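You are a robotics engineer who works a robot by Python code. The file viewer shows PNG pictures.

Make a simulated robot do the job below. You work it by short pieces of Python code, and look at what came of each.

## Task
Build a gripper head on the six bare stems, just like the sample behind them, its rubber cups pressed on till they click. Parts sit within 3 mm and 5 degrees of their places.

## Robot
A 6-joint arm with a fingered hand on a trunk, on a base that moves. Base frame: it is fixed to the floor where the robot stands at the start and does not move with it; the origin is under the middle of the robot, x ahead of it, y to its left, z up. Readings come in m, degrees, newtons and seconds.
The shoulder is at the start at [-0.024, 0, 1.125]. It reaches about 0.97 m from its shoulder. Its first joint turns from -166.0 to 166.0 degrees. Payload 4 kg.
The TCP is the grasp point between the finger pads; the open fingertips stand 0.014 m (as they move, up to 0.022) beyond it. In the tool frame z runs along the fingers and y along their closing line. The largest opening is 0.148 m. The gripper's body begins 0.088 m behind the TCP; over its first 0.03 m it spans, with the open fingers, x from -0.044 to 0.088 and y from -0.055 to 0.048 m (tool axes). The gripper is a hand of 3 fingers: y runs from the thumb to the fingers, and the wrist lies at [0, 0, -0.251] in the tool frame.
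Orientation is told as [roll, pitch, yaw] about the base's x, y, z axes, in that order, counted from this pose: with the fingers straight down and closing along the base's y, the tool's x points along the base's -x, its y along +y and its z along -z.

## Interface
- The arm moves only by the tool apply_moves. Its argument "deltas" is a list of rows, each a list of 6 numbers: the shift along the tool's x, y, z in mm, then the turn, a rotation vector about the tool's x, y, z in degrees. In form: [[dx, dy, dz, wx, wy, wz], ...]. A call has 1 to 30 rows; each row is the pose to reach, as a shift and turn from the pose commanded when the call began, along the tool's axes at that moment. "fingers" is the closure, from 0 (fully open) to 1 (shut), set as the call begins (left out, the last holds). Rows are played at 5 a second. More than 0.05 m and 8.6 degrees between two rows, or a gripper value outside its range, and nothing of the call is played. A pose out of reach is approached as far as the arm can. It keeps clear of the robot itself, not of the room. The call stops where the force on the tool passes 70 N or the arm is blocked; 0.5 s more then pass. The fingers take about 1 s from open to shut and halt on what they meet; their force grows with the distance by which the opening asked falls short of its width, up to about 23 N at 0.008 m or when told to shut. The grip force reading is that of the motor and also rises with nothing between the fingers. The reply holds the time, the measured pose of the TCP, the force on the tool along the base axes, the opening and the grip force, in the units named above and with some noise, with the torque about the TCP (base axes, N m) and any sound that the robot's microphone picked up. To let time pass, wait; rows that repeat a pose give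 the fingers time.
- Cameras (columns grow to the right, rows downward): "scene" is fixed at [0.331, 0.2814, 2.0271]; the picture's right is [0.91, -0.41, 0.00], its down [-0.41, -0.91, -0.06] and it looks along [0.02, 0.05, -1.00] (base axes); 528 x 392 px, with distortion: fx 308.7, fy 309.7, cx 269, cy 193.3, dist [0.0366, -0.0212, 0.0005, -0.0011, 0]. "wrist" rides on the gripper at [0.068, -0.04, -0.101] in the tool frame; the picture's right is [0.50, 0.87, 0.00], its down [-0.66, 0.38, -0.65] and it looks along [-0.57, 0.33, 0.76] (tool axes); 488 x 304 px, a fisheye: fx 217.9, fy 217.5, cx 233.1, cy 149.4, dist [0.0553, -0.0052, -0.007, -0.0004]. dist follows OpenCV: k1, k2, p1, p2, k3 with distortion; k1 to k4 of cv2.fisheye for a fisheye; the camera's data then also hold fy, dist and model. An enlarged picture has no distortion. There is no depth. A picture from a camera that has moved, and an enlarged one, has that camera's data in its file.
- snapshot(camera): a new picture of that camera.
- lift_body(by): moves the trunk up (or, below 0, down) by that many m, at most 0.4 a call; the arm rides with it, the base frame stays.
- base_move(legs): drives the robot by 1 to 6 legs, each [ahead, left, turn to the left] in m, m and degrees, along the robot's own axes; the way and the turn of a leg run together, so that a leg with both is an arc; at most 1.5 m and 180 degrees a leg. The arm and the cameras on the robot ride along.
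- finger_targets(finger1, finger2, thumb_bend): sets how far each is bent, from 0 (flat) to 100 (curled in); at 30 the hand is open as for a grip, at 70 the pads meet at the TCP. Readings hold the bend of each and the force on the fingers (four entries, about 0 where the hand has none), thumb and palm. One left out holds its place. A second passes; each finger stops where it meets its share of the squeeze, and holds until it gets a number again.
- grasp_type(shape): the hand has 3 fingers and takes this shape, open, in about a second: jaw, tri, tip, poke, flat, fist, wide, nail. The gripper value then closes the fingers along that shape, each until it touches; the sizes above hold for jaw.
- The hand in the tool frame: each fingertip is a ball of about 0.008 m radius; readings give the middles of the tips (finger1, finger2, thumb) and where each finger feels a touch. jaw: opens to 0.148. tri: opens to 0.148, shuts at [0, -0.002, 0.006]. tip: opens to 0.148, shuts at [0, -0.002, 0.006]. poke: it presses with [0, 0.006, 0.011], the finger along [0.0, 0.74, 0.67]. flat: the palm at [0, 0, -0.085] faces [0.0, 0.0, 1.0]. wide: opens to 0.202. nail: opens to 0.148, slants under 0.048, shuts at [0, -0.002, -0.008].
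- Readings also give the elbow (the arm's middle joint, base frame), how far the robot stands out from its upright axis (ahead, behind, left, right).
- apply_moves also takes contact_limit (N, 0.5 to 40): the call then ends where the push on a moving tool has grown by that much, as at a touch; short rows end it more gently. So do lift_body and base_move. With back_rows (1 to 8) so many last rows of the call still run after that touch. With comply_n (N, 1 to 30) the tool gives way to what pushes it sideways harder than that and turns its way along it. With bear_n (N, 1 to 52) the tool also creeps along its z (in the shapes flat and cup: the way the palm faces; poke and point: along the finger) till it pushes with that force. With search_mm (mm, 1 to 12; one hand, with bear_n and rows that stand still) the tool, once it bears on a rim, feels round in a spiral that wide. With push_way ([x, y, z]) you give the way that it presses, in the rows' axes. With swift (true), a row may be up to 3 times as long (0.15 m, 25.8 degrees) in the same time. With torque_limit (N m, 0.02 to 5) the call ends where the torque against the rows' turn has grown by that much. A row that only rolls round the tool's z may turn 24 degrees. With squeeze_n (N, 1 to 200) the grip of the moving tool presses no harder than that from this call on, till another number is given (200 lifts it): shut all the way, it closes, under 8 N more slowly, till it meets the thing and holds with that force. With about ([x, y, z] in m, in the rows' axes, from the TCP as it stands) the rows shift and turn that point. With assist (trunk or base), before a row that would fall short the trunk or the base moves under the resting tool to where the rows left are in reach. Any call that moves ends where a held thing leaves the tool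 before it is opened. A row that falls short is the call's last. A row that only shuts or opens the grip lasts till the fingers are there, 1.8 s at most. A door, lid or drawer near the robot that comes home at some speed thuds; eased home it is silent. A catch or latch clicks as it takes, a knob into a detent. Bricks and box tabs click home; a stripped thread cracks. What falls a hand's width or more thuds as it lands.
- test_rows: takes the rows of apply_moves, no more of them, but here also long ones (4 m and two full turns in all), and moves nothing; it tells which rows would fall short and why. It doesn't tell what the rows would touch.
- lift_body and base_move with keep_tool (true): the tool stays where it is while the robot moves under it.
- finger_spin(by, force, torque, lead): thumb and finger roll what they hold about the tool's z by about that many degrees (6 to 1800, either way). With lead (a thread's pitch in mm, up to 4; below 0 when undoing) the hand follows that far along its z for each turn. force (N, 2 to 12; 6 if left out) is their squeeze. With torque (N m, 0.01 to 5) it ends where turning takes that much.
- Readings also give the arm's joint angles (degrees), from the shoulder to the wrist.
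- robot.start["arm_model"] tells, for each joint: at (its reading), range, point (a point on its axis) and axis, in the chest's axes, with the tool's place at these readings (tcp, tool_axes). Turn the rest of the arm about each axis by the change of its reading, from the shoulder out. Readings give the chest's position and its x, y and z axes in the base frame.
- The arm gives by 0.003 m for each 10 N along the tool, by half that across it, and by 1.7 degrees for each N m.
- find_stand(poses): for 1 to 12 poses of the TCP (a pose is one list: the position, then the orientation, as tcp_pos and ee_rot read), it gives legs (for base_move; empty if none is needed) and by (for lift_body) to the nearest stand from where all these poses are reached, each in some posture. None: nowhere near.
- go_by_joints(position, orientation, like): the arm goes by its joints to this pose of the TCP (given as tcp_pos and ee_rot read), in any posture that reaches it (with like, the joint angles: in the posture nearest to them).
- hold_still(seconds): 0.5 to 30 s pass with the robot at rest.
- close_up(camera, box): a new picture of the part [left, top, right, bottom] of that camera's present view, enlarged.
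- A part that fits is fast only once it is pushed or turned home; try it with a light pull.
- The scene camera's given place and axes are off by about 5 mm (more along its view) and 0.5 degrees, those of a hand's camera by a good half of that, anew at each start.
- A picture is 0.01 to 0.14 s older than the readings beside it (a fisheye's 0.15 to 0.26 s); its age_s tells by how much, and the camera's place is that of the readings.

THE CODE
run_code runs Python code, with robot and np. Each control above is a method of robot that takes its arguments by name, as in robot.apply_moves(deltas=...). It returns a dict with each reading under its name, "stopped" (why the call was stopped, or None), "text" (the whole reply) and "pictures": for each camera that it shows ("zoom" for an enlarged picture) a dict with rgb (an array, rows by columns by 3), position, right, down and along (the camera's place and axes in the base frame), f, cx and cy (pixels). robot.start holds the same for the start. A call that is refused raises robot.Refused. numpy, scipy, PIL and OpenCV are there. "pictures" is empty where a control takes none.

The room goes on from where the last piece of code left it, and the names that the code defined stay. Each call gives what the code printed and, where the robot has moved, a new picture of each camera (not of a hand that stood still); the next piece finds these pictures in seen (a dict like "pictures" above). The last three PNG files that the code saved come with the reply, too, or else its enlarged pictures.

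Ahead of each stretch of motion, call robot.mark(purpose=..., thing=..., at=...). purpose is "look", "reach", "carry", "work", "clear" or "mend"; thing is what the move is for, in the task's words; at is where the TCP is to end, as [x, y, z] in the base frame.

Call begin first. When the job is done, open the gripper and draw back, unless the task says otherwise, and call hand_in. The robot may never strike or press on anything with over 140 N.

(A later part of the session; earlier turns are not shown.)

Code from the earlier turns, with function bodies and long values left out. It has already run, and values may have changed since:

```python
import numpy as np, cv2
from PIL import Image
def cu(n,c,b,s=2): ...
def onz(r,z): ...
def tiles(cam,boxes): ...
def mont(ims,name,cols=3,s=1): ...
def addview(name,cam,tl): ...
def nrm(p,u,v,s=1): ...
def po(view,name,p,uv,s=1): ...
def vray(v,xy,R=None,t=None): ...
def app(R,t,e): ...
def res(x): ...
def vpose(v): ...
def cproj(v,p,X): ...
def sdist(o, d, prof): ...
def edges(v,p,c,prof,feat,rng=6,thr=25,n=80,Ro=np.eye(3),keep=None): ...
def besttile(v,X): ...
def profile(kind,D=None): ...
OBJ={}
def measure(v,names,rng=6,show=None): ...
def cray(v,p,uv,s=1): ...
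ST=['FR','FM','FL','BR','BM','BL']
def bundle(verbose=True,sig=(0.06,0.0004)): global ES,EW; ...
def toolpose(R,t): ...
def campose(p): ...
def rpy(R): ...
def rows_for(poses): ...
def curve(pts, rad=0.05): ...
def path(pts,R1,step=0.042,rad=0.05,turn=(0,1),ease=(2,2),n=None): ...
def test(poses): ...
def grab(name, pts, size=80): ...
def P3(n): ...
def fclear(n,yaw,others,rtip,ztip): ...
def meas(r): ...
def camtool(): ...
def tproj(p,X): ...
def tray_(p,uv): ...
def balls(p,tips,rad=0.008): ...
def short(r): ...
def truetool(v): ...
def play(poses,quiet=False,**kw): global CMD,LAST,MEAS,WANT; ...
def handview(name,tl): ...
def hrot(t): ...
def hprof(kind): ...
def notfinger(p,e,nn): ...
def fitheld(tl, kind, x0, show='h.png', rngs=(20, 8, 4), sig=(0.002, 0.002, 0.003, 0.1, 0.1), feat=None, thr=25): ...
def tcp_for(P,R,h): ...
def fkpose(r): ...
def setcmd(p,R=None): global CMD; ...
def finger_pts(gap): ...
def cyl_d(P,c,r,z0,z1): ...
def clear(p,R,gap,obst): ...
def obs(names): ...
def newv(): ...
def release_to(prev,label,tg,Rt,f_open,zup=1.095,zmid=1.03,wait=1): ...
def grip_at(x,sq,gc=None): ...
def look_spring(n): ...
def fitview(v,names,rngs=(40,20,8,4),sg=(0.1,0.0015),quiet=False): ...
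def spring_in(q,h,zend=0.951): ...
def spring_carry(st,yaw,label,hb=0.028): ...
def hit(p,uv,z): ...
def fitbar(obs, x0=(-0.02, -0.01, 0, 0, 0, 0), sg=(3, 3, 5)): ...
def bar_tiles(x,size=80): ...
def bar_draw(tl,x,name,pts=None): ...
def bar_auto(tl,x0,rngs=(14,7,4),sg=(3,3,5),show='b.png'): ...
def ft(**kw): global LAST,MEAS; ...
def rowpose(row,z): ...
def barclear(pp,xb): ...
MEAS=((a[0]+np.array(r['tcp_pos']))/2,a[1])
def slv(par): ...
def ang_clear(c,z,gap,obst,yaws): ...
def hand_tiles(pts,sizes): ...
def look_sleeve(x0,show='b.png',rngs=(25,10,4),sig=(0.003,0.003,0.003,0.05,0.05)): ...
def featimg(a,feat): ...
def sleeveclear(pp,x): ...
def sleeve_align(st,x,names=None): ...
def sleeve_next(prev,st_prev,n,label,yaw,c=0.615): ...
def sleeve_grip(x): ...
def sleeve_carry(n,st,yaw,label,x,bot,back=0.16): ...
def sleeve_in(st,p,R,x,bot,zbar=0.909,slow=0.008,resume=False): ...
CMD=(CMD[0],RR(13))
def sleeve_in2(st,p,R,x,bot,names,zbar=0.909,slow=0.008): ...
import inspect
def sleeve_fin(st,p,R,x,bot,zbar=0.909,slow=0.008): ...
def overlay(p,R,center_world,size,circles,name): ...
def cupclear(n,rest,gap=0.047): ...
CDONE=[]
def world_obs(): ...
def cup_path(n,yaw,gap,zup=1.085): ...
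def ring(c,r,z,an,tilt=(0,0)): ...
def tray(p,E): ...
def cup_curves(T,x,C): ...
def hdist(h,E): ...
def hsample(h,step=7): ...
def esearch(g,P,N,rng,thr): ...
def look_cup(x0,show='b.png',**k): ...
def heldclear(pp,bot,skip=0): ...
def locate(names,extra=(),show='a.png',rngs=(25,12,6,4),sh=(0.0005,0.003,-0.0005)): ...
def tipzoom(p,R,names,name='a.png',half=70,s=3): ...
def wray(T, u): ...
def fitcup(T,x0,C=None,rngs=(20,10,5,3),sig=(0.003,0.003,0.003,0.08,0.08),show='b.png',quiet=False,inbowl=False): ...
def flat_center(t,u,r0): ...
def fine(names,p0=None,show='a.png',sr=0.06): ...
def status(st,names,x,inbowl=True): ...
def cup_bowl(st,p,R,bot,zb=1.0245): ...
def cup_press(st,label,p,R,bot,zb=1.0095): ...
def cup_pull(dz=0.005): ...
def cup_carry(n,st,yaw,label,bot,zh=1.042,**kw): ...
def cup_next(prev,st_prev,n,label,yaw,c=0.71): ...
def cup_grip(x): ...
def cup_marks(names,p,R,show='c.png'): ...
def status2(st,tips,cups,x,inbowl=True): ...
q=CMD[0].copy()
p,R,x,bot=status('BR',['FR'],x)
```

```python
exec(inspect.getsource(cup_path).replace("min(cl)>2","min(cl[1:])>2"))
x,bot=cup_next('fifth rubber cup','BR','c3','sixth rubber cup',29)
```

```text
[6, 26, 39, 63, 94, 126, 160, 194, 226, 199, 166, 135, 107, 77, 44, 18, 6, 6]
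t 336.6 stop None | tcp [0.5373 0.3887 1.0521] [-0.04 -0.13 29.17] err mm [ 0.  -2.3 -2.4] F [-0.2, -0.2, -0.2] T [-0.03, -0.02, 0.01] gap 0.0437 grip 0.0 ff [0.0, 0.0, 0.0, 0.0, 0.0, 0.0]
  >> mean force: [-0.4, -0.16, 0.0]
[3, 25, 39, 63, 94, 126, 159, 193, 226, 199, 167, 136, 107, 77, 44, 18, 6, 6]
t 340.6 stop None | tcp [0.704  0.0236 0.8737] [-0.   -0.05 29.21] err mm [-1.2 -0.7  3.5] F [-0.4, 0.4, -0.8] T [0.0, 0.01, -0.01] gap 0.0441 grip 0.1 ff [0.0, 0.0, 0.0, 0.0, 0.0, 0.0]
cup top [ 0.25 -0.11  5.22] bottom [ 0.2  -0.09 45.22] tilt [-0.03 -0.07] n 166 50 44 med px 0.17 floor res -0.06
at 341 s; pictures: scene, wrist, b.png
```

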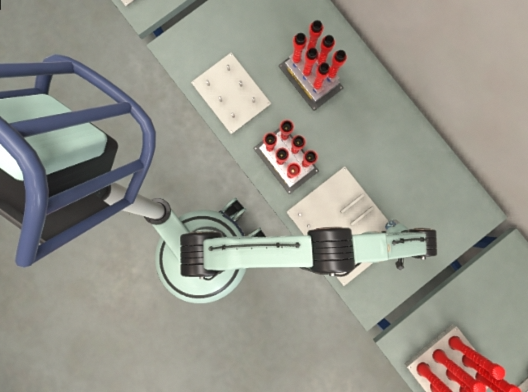

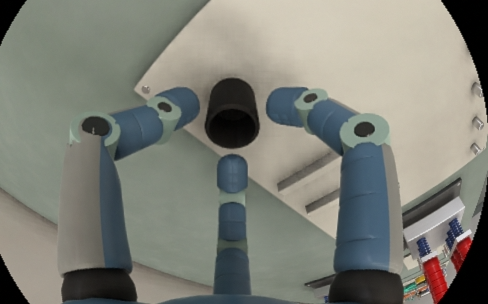

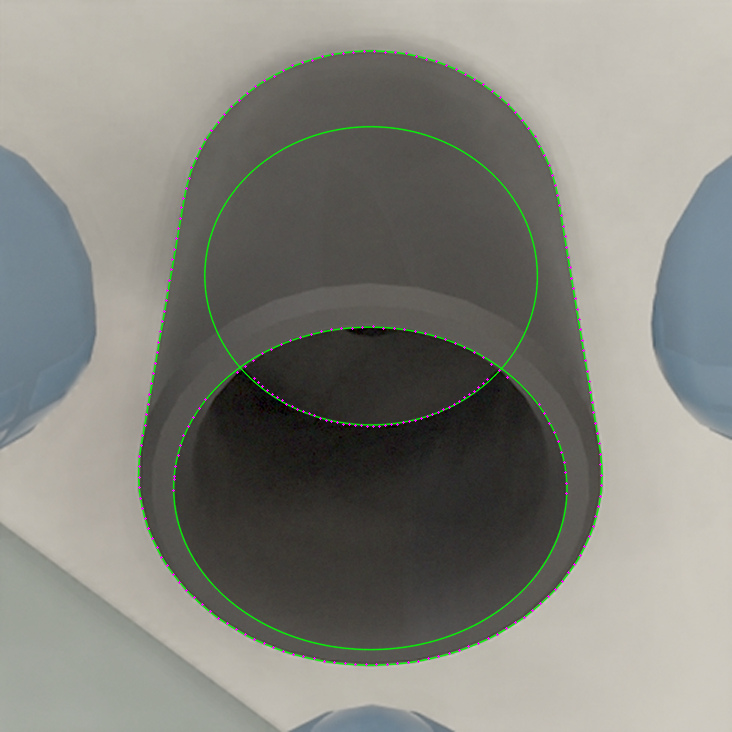

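```python
x[2]+=0.0003
x,bot=cup_grip(x)
```

```text
t 342.5 stop None | tcp [0.7043 0.0233 0.8697] [-0.06 -0.06 29.17] err mm [-1.1 -1.1  3.1] F [-0.4, -0.5, -0.5] T [0.0, 0.01, 0.01] gap 0.0285 grip 5.2 ff [4.6, 5.0, 0.0, 0.0, 4.3, 0.0]
  >> mean force: [-0.07, -0.17, -0.03] / touch: [[0.0139, 0.0076, 0.0061], [-0.0136, 0.0069, 0.006], [0.0008, -0.0154, 0.0051]]
cup top [ 1.31 -1.17 -1.66] bottom [ 0.44 -0.36 38.32] tilt [-1.17 -1.25] n 130 53 47 med px 0.17 floor res -0.14
at 343 s; pictures: scene, wrist, b.png
```

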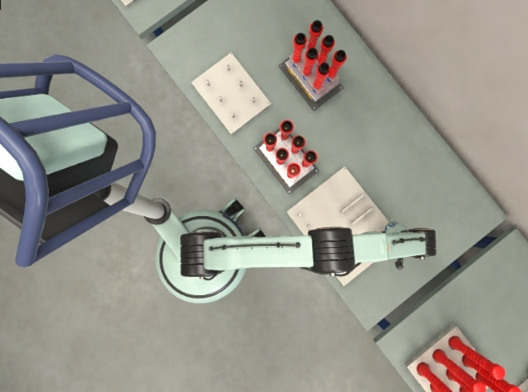

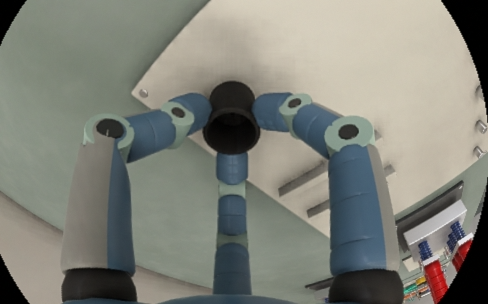

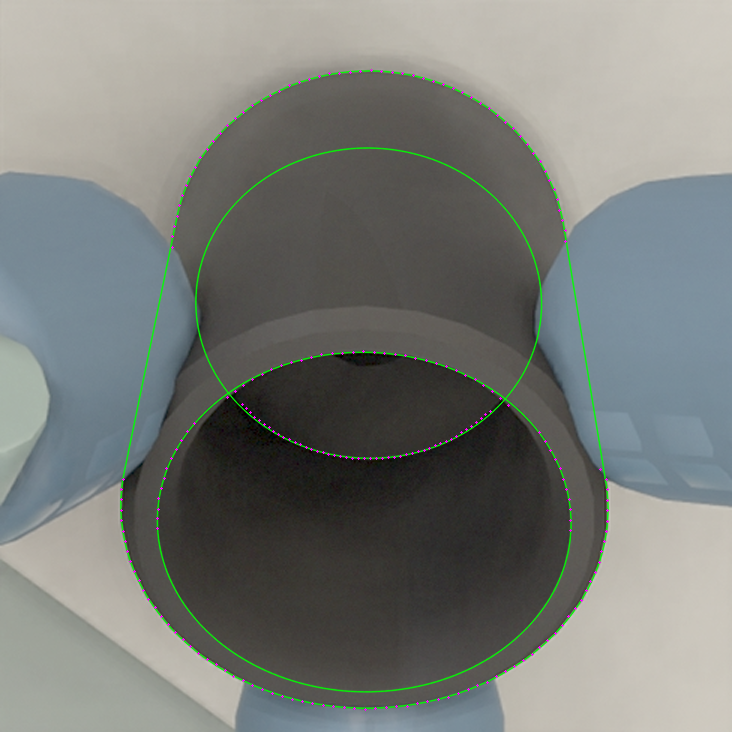

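```python
setcmd(CMD[0]-[0.003,0,0])
r=cup_carry('c3','FR',29,'sixth rubber cup',bot)
p,R,x,bot,sp=status2('FR',[],['BR','FM'],x,False);print(sp)
```

```text
[331, 332, 327, 309, 278, 247, 216, 187, 160, 134, 110, 88, 71, 51, 39, 30, 14, 7, 6]
t 346.8 stop None | tcp [0.4698 0.3751 1.0802] [-0.   -0.04 29.15] err mm [-0.2 -2.3 -0.1] F [1.2, 0.3, -0.9] T [-0.02, 0.02, 0.01] gap 0.0285 grip 5.1 ff [6.5, 6.0, 0.0, 0.0, 6.5, 0.0]
  >> touch: [[0.014, 0.0073, 0.0049], [-0.0128, 0.0073, 0.0057], [0.001, -0.0158, 0.0053]]
cup top [ 1.08 -1.23 -1.94] bottom [ 0.44 -0.29 38.05] tilt [-1.34 -0.92] n 105 52 47 med px 0.27 floor res -0.13
 fine [0.4701 0.3768 1.0808] [-0.01 -0.02 29.12] vs cmd [ 0.1 -0.7  0.5] vs readings [0.6 2.2 0. ] [] res mm []
  by BR [0.4698 0.3761 1.0808] diff mm [-0.28 -0.7  -0.03] 90 41 med 0.18 inl 0.92
  by FM [0.47   0.3757 1.0811] diff mm [-0.16 -1.04  0.22] 95 74 med 0.19 inl 0.95
 bottom off [-0.16 -1.54] 1.0429 top off [-0.28 -2.67] 1.0829
0.0003427825511208016
at 347 s; pictures: scene, wrist, b.png, a.png
```

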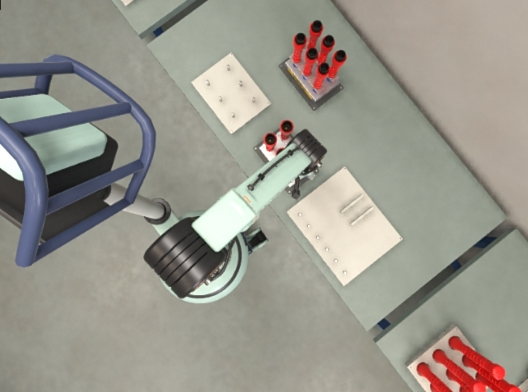

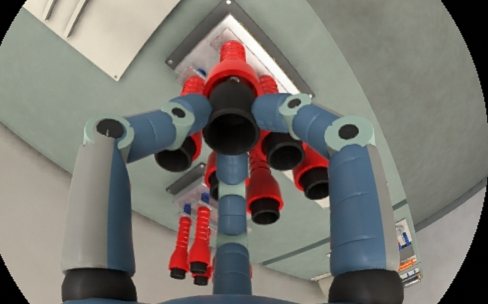

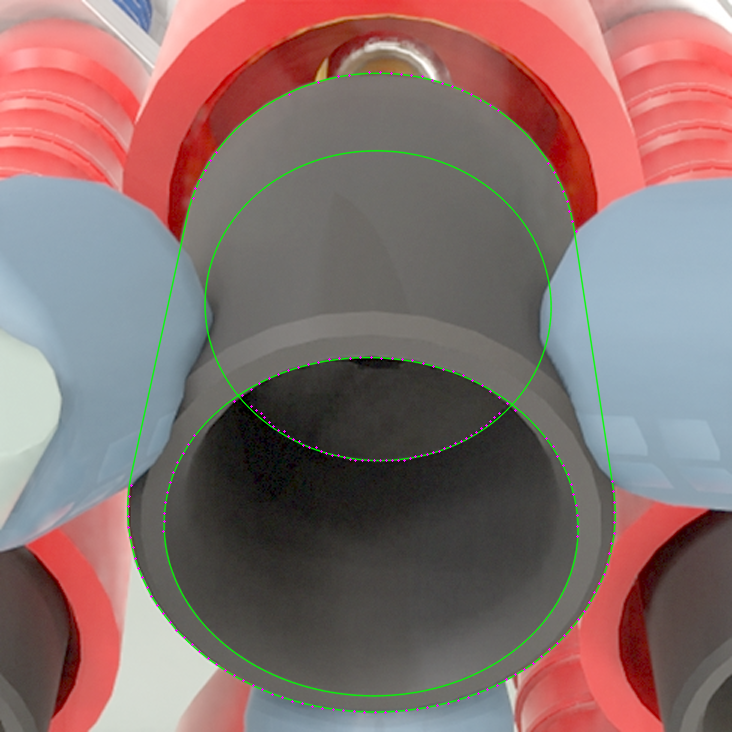

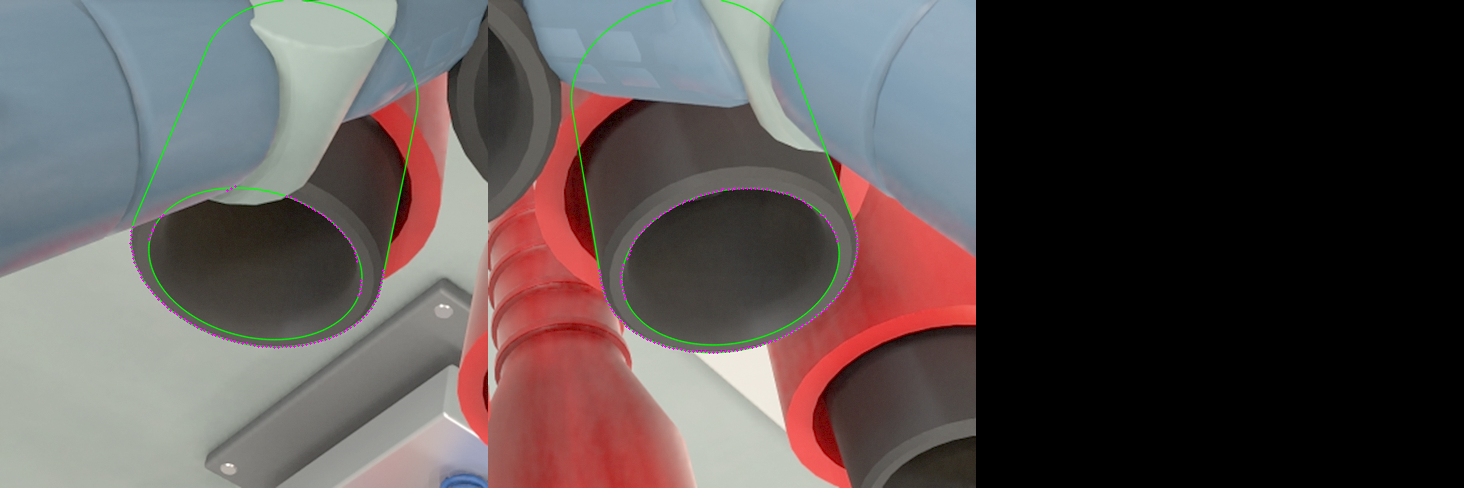

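```python
def cup_bowl(st,p,R,bot,zb=1.0245):
    setcmd(p);B=p+R@bot;q=p+np.r_[OBJ[st][1]-B[:2],0];h=B[2]-zb
    return play([(q+[0,0,-k*h],CMD[1]) for k in (0.25,0.65,0.92,0.98,1.0)])
r=cup_bowl('FR',p,R,bot)
p,R,x,bot,sp=status2('FR',[],['BR','FM'],x)
B=p+R@bot
assert np.linalg.norm(B[:2]-OBJ['FR'][1])<0.0025 and abs(p[2]-MEAS[0][2])<0.0035 and sp<0.001
r=cup_press('FR','sixth rubber cup',p,R,bot,zb=1.0088)
p,R,x,bot,sp=status2('FR',[],['BR','FM'],x)
```

```text
t 348.3 stop None | tcp [0.4693 0.3758 1.0617] [-0.01 -0.06 29.18] err mm [-0.8 -1.6 -0.8] F [0.1, 0.3, -0.4] T [0.0, 0.0, -0.01] gap 0.0275 grip 5.2 ff [4.7, 4.2, 0.0, 0.0, 5.3, 0.0]
  >> touch: [[0.0139, 0.0061, 0.0063], [-0.0129, 0.0071, 0.0057], [0.0007, -0.0167, 0.0048]]
cup top [ 1.31 -1.11 -1.38] bottom [ 0.75 -0.59 38.61] tilt [-0.75 -0.8 ] n 70 53 43 med px 0.3 floor res -0.17
 fine [0.4699 0.3781 1.0624] [-0.03 -0.07 29.18] vs cmd [-0.2  0.7 -0.2] vs readings [0.6 2.2 0. ] [] res mm []
  by BR [0.4693 0.3775 1.0622] diff mm [-0.58 -0.58 -0.14] 93 71 med 0.18 inl 0.95
  by FM [0.4695 0.3772 1.0624] diff mm [-0.33 -0.88 -0.  ] 95 77 med 0.12 inl 0.95
 bottom off [-0.73 -0.47] 1.0237 top off [-1.03 -1.21] 1.0637
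t 350.0 stop None | tcp [0.4702 0.3757 1.049 ] [-0.07 -0.13 29.17] err mm [ 0.  -2.2  1.6] F [-0.3, -0.2, 2.8] T [0.0, -0.01, -0.01] gap 0.0289 grip 7.3 ff [6.1, 5.9, 0.1, 0.0, 7.1, 0.0]
  >> touch: [[0.0128, 0.0071, 0.0049], [-0.0127, 0.0068, 0.0058], [0.0014, -0.0156, 0.0047]] / heard: snap
cup top [ 0.95 -0.75 -2.36] bottom [ 0.95 -0.69 37.64] tilt [-0.1  0. ] n 70 52 34 med px 0.2 floor res -0.18
 fine [0.4704 0.3782 1.049 ] [-0.04 -0.08 29.15] vs cmd [0.3 0.4 1.6] vs readings [0.6 2.2 0. ] [] res mm []
  by BR [0.47   0.378  1.0495] diff mm [-0.42 -0.21  0.52] 78 72 med 0.12 inl 0.95
  by FM [0.4702 0.3779 1.0494] diff mm [-0.18 -0.37  0.43] 98 80 med 0.12 inl 0.97
 bottom off [-0.16 -0.08] 1.0118 top off [-0.19 -0.14] 1.0518
at 350 s; pictures: scene, wrist, b.png, a.png
```

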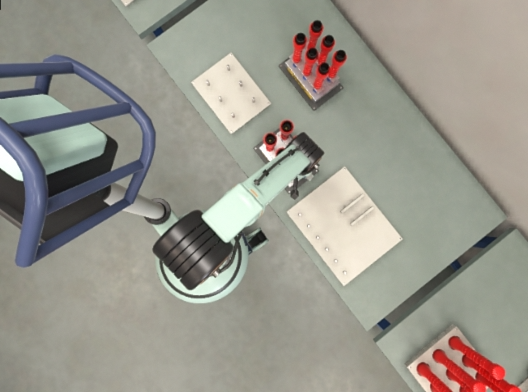

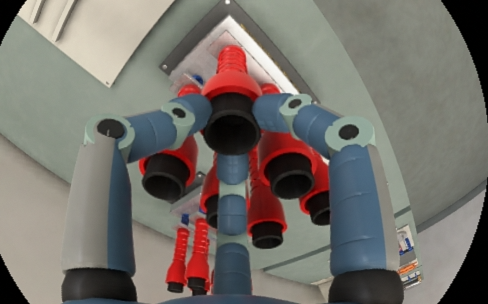

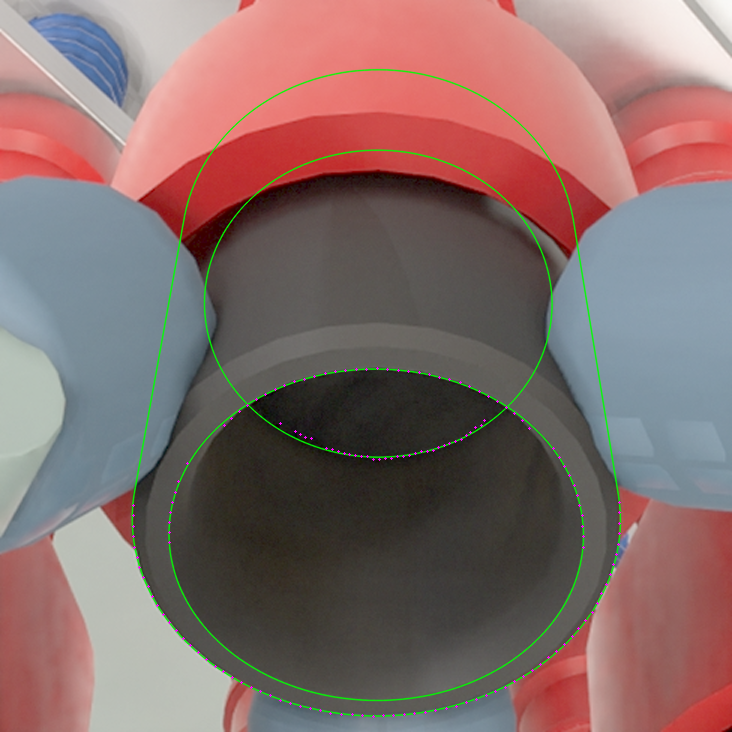

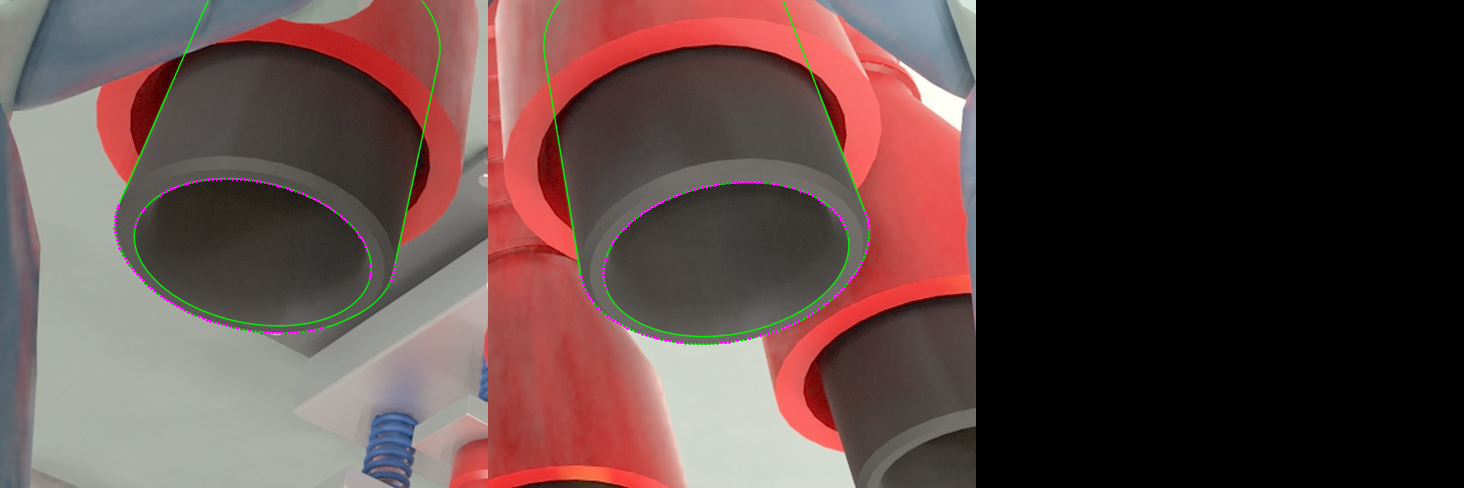

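```python
r=cup_pull(0.0046)
p,R,x,bot,sp=status2('FR',[],['BR','FM'],x)
```

```text
t 351.0 stop None | tcp [0.4706 0.3758 1.0498] [ 0.02  0.   29.15] err mm [ 0.4 -2.  -2.3] F [-0.3, -0.5, -4.9] T [0.0, 0.02, 0.01] gap 0.028 grip 7.6 ff [5.4, 5.3, 0.0, 0.0, 5.9, 0.1]
  >> mean force: [-0.29, 0.14, -4.49] / touch: [[0.0136, 0.0068, 0.0061], [-0.0126, 0.0065, 0.006], [0.0011, -0.0161, 0.0049]]
cup top [ 1.1  -0.96 -1.03] bottom [ 0.99 -0.97 38.97] tilt [ 0.02 -0.16] n 69 48 31 med px 0.21 floor res -0.08
 fine [0.471  0.3783 1.0505] [ 0.   -0.01 29.12] vs cmd [ 0.9  0.5 -1.6] vs readings [0.6 2.2 0. ] [] res mm []
  by BR [0.47   0.3781 1.0506] diff mm [-1.02 -0.19  0.13] 82 75 med 0.14 inl 0.95
  by FM [0.4703 0.3779 1.0505] diff mm [-0.73 -0.39  0.05] 98 80 med 0.15 inl 0.96
 bottom off [-0.08 -0.26] 1.0116 top off [-0.19 -0.31] 1.0516
at 351 s; pictures: scene, wrist, b.png, a.png
```

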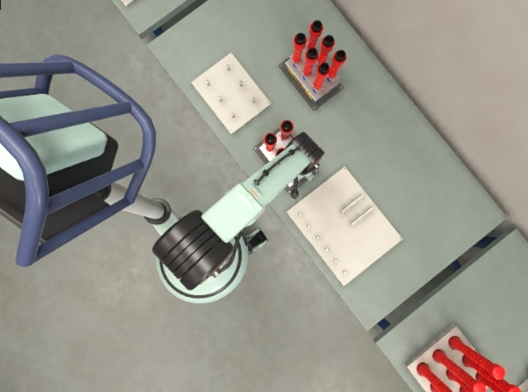

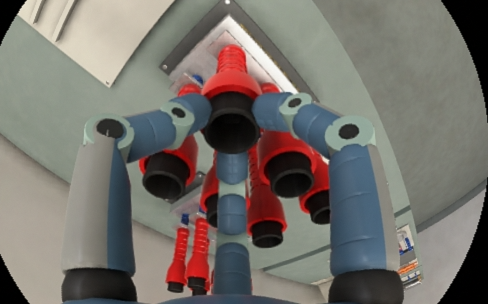

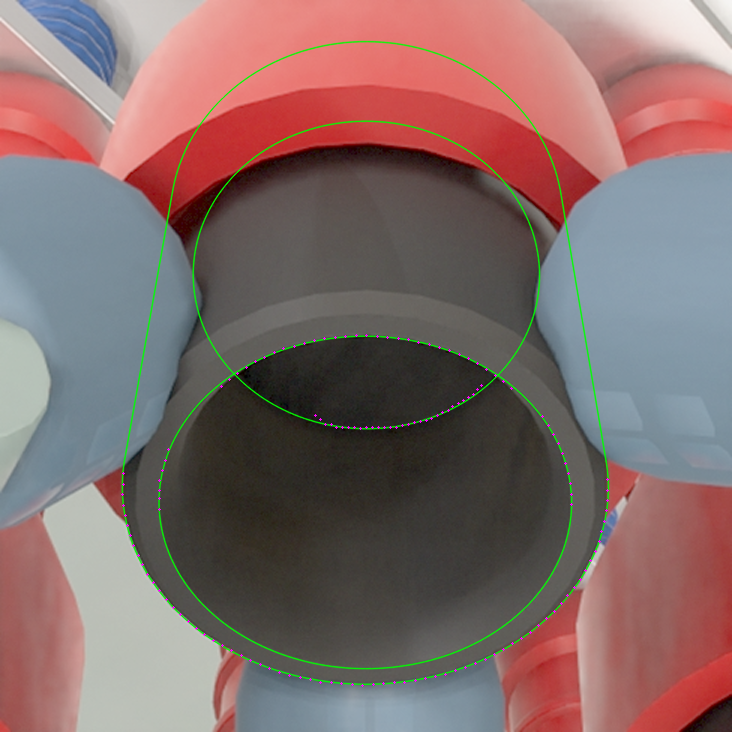

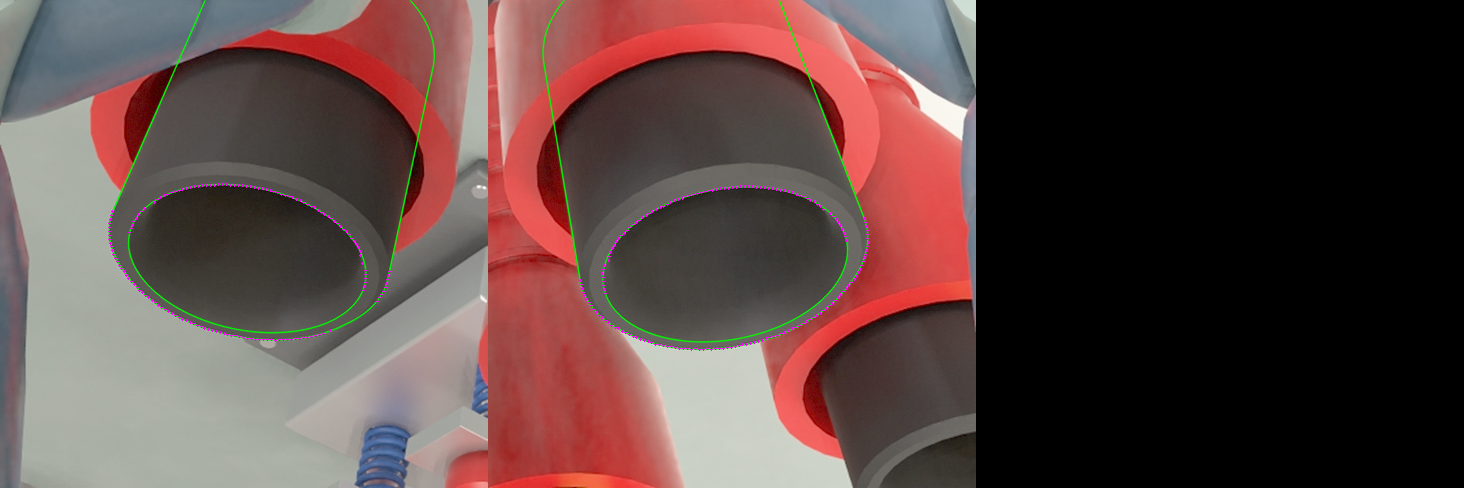

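```python
CDONE.append('FR')
tg=np.array([0.45,0.19,1.15])
robot.mark(purpose='clear',thing='sixth rubber cup',at=[float(v) for v in tg])
play([CMD],fingers=0.70)
a=CMD[0];pp=path([[*a[:2],1.12],tg],CMD[1],rad=0.05,ease=(2,3),step=0.036)
k=[i for i,(p_,R_) in enumerate(pp) if p_[2]>1.095][0]+1
ob=world_obs();print([round(clear(p_,R_,0.045 if i<k else 0.148,ob)*1000) for i,(p_,R_) in enumerate(pp)],k,robot.test_rows(deltas=rows_for(pp))['text'])
r=play(pp[:k]);assert not r['stopped']
r=play(pp[k:]+[pp[-1]],fingers=0.0)
cu('a','scene',[245,115,333,195],2)
```

```text
t 352.4 stop None | tcp [0.4707 0.3758 1.0498] [ 0.01 -0.06 29.16] err mm [ 0.5 -2.  -2.2] F [-0.1, 0.5, -0.7] T [0.01, 0.02, -0.02] gap 0.0441 grip 0.1 ff [0.0, 0.0, 0.1, 0.0, 0.0, 0.1]
  >> mean force: [0.05, -0.13, -0.68]
[6, 27, 53, 61, 69, 84, 105, 120, 127] 2 every row is in reach
fingertips at the last pose, as now bent (base frame): [[0.421, 0.188, 1.144], [0.467, 0.213, 1.144], [0.466, 0.161, 1.144]]
t 353.3 stop None | tcp [0.4691 0.3718 1.0955] [-0.05 -0.16 29.15] err mm [-0.6 -2.   0.4] F [0.3, -0.1, -0.1] T [-0.01, 0.0, -0.01] gap 0.0439 grip 0.1 ff [0.1, 0.0, 0.0, 0.0, 0.0, 0.0]
t 355.2 stop None | tcp [0.4517 0.187  1.1506] [-0.03 -0.12 29.25] err mm [ 1.7 -3.   0.6] F [-1.0, 0.2, -1.0] T [-0.01, 0.01, 0.0] gap 0.1471 grip 0.0 ff [0.0, 0.0, 0.0, 0.0, 0.1, 0.0]
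at 355 s; pictures: scene, wrist, a.png
```

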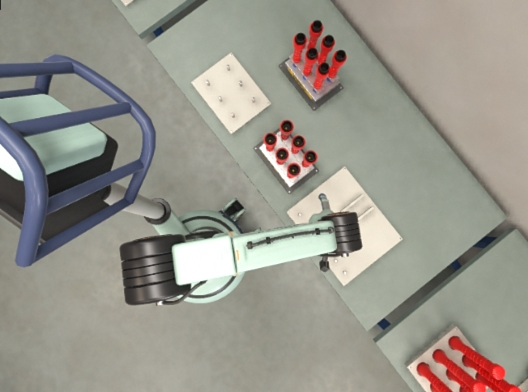

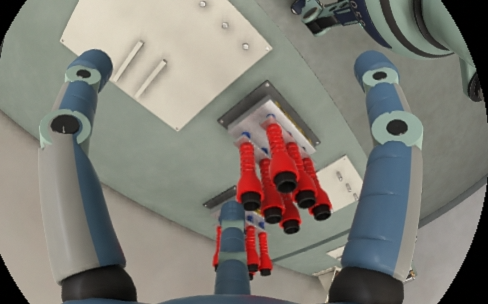

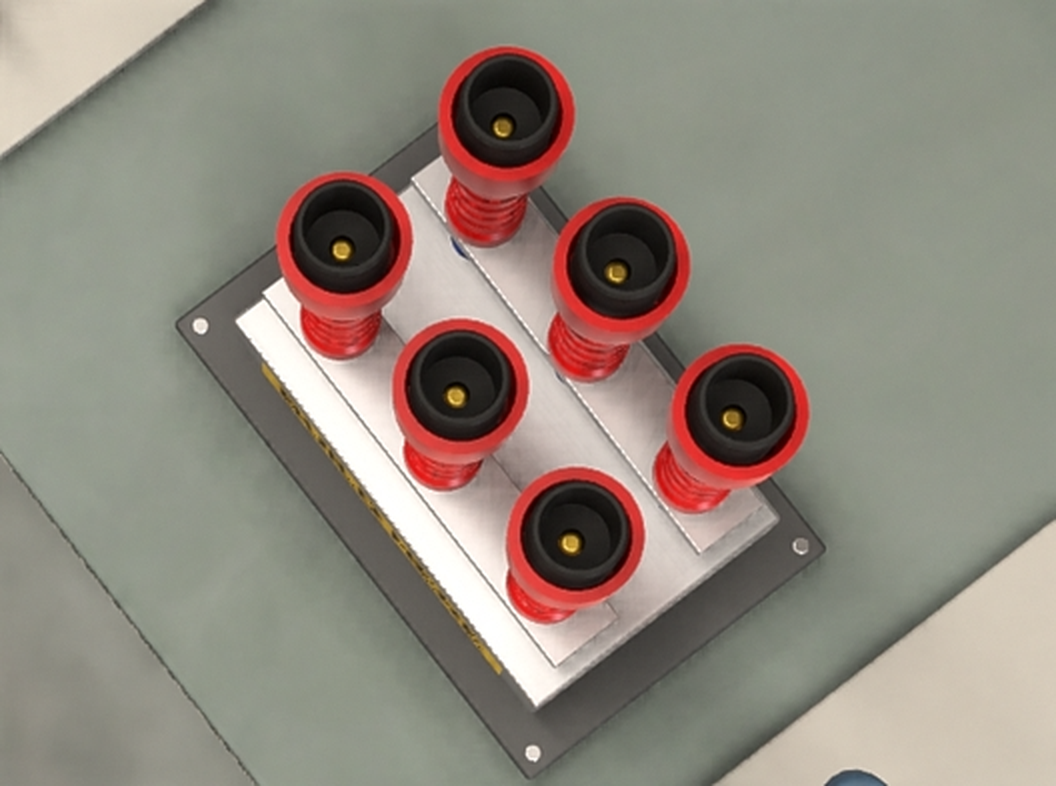

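```python
cu('s','scene',[275,12,355,112],2)
Tw=tiles('wrist',[[205,75,355,245]])[0];Image.fromarray(Tw['rgb'][::-1,::-1]).resize((976,976),Image.LANCZOS).save('w.png')
p=MEAS[0]+[0.0006,0.0025,0];R=MEAS[1]
def cup_marks_small(names,p,R):
    g=dict(globals());exec(inspect.getsource(cup_marks).replace('[72]','[48]'),g);return g['cup_marks'](names,p,R,show='c.png')
o=cup_marks_small(list(ST),p,R)
```

```text
by FR [0.451  0.1889 1.1523] diff mm [-1.38 -0.57  1.65] 77 54 med 0.32 inl 0.96
  by FM [0.4511 0.1884 1.1525] diff mm [-1.27 -1.05  1.82] 68 49 med 0.19 inl 0.97
  by FL [0.4513 0.1883 1.1525] diff mm [-1.   -1.16  1.82] 63 41 med 0.24 inl 1.0
  by BR [0.4503 0.1881 1.1527] diff mm [-2.08 -1.37  2.06] 47 44 med 0.12 inl 0.93
  by BM [0.4507 0.1881 1.1526] diff mm [-1.64 -1.39  1.98] 65 43 med 0.16 inl 1.0
  by BL [0.4511 0.1883 1.1524] diff mm [-1.24 -1.16  1.78] 59 39 med 0.16 inl 1.0
at 355 s; pictures: s.png, w.png, c.png
```

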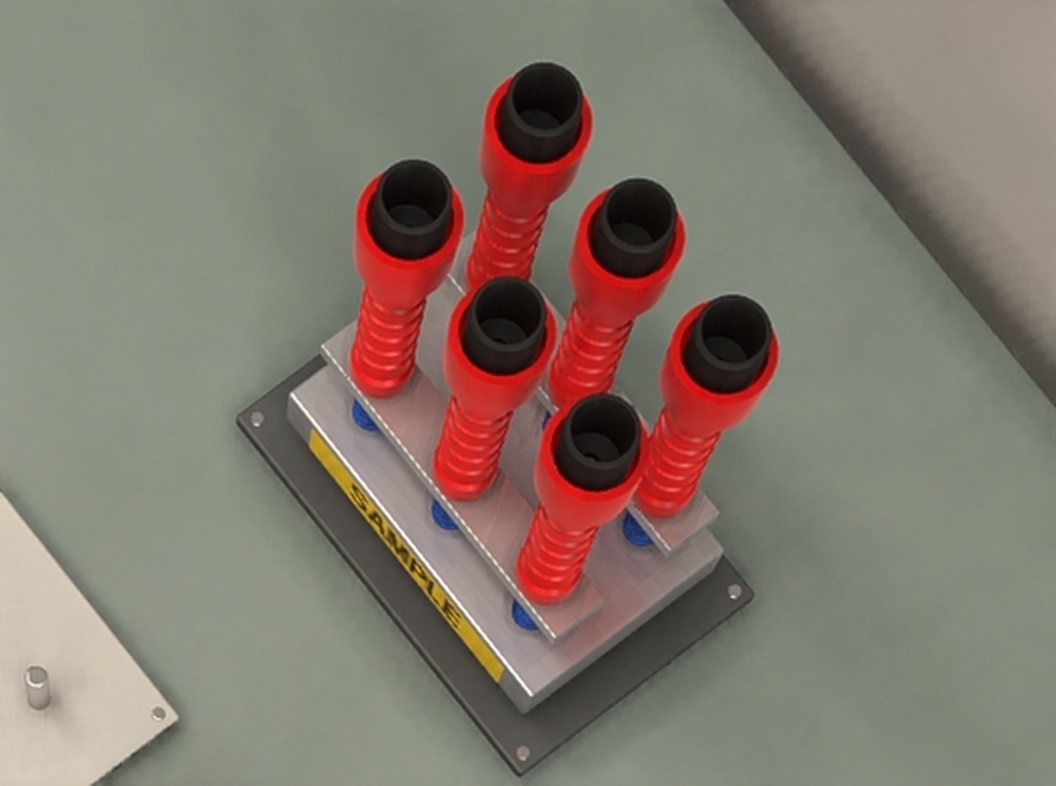

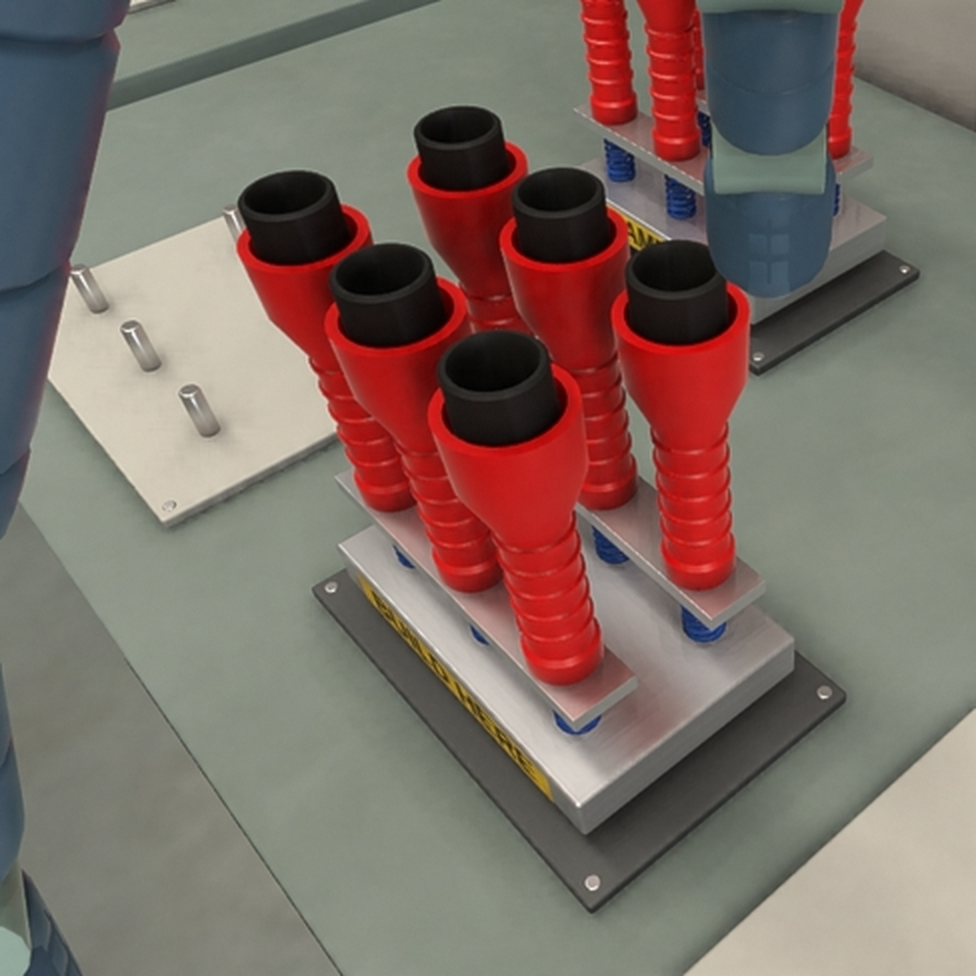

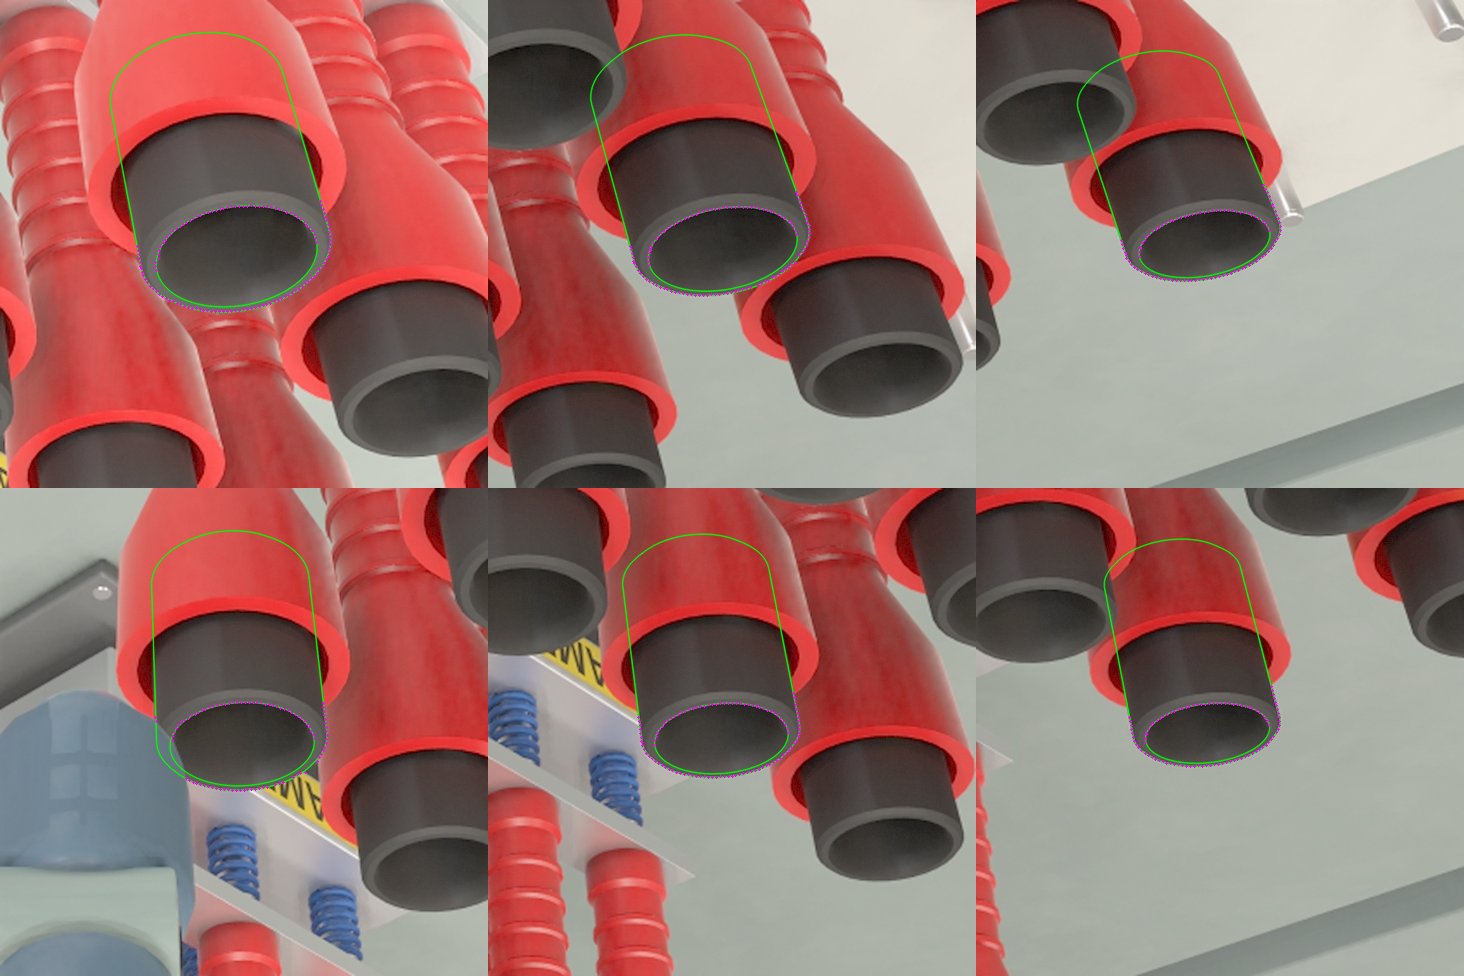

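Request:
hand_in()

```text
Handed in.
```

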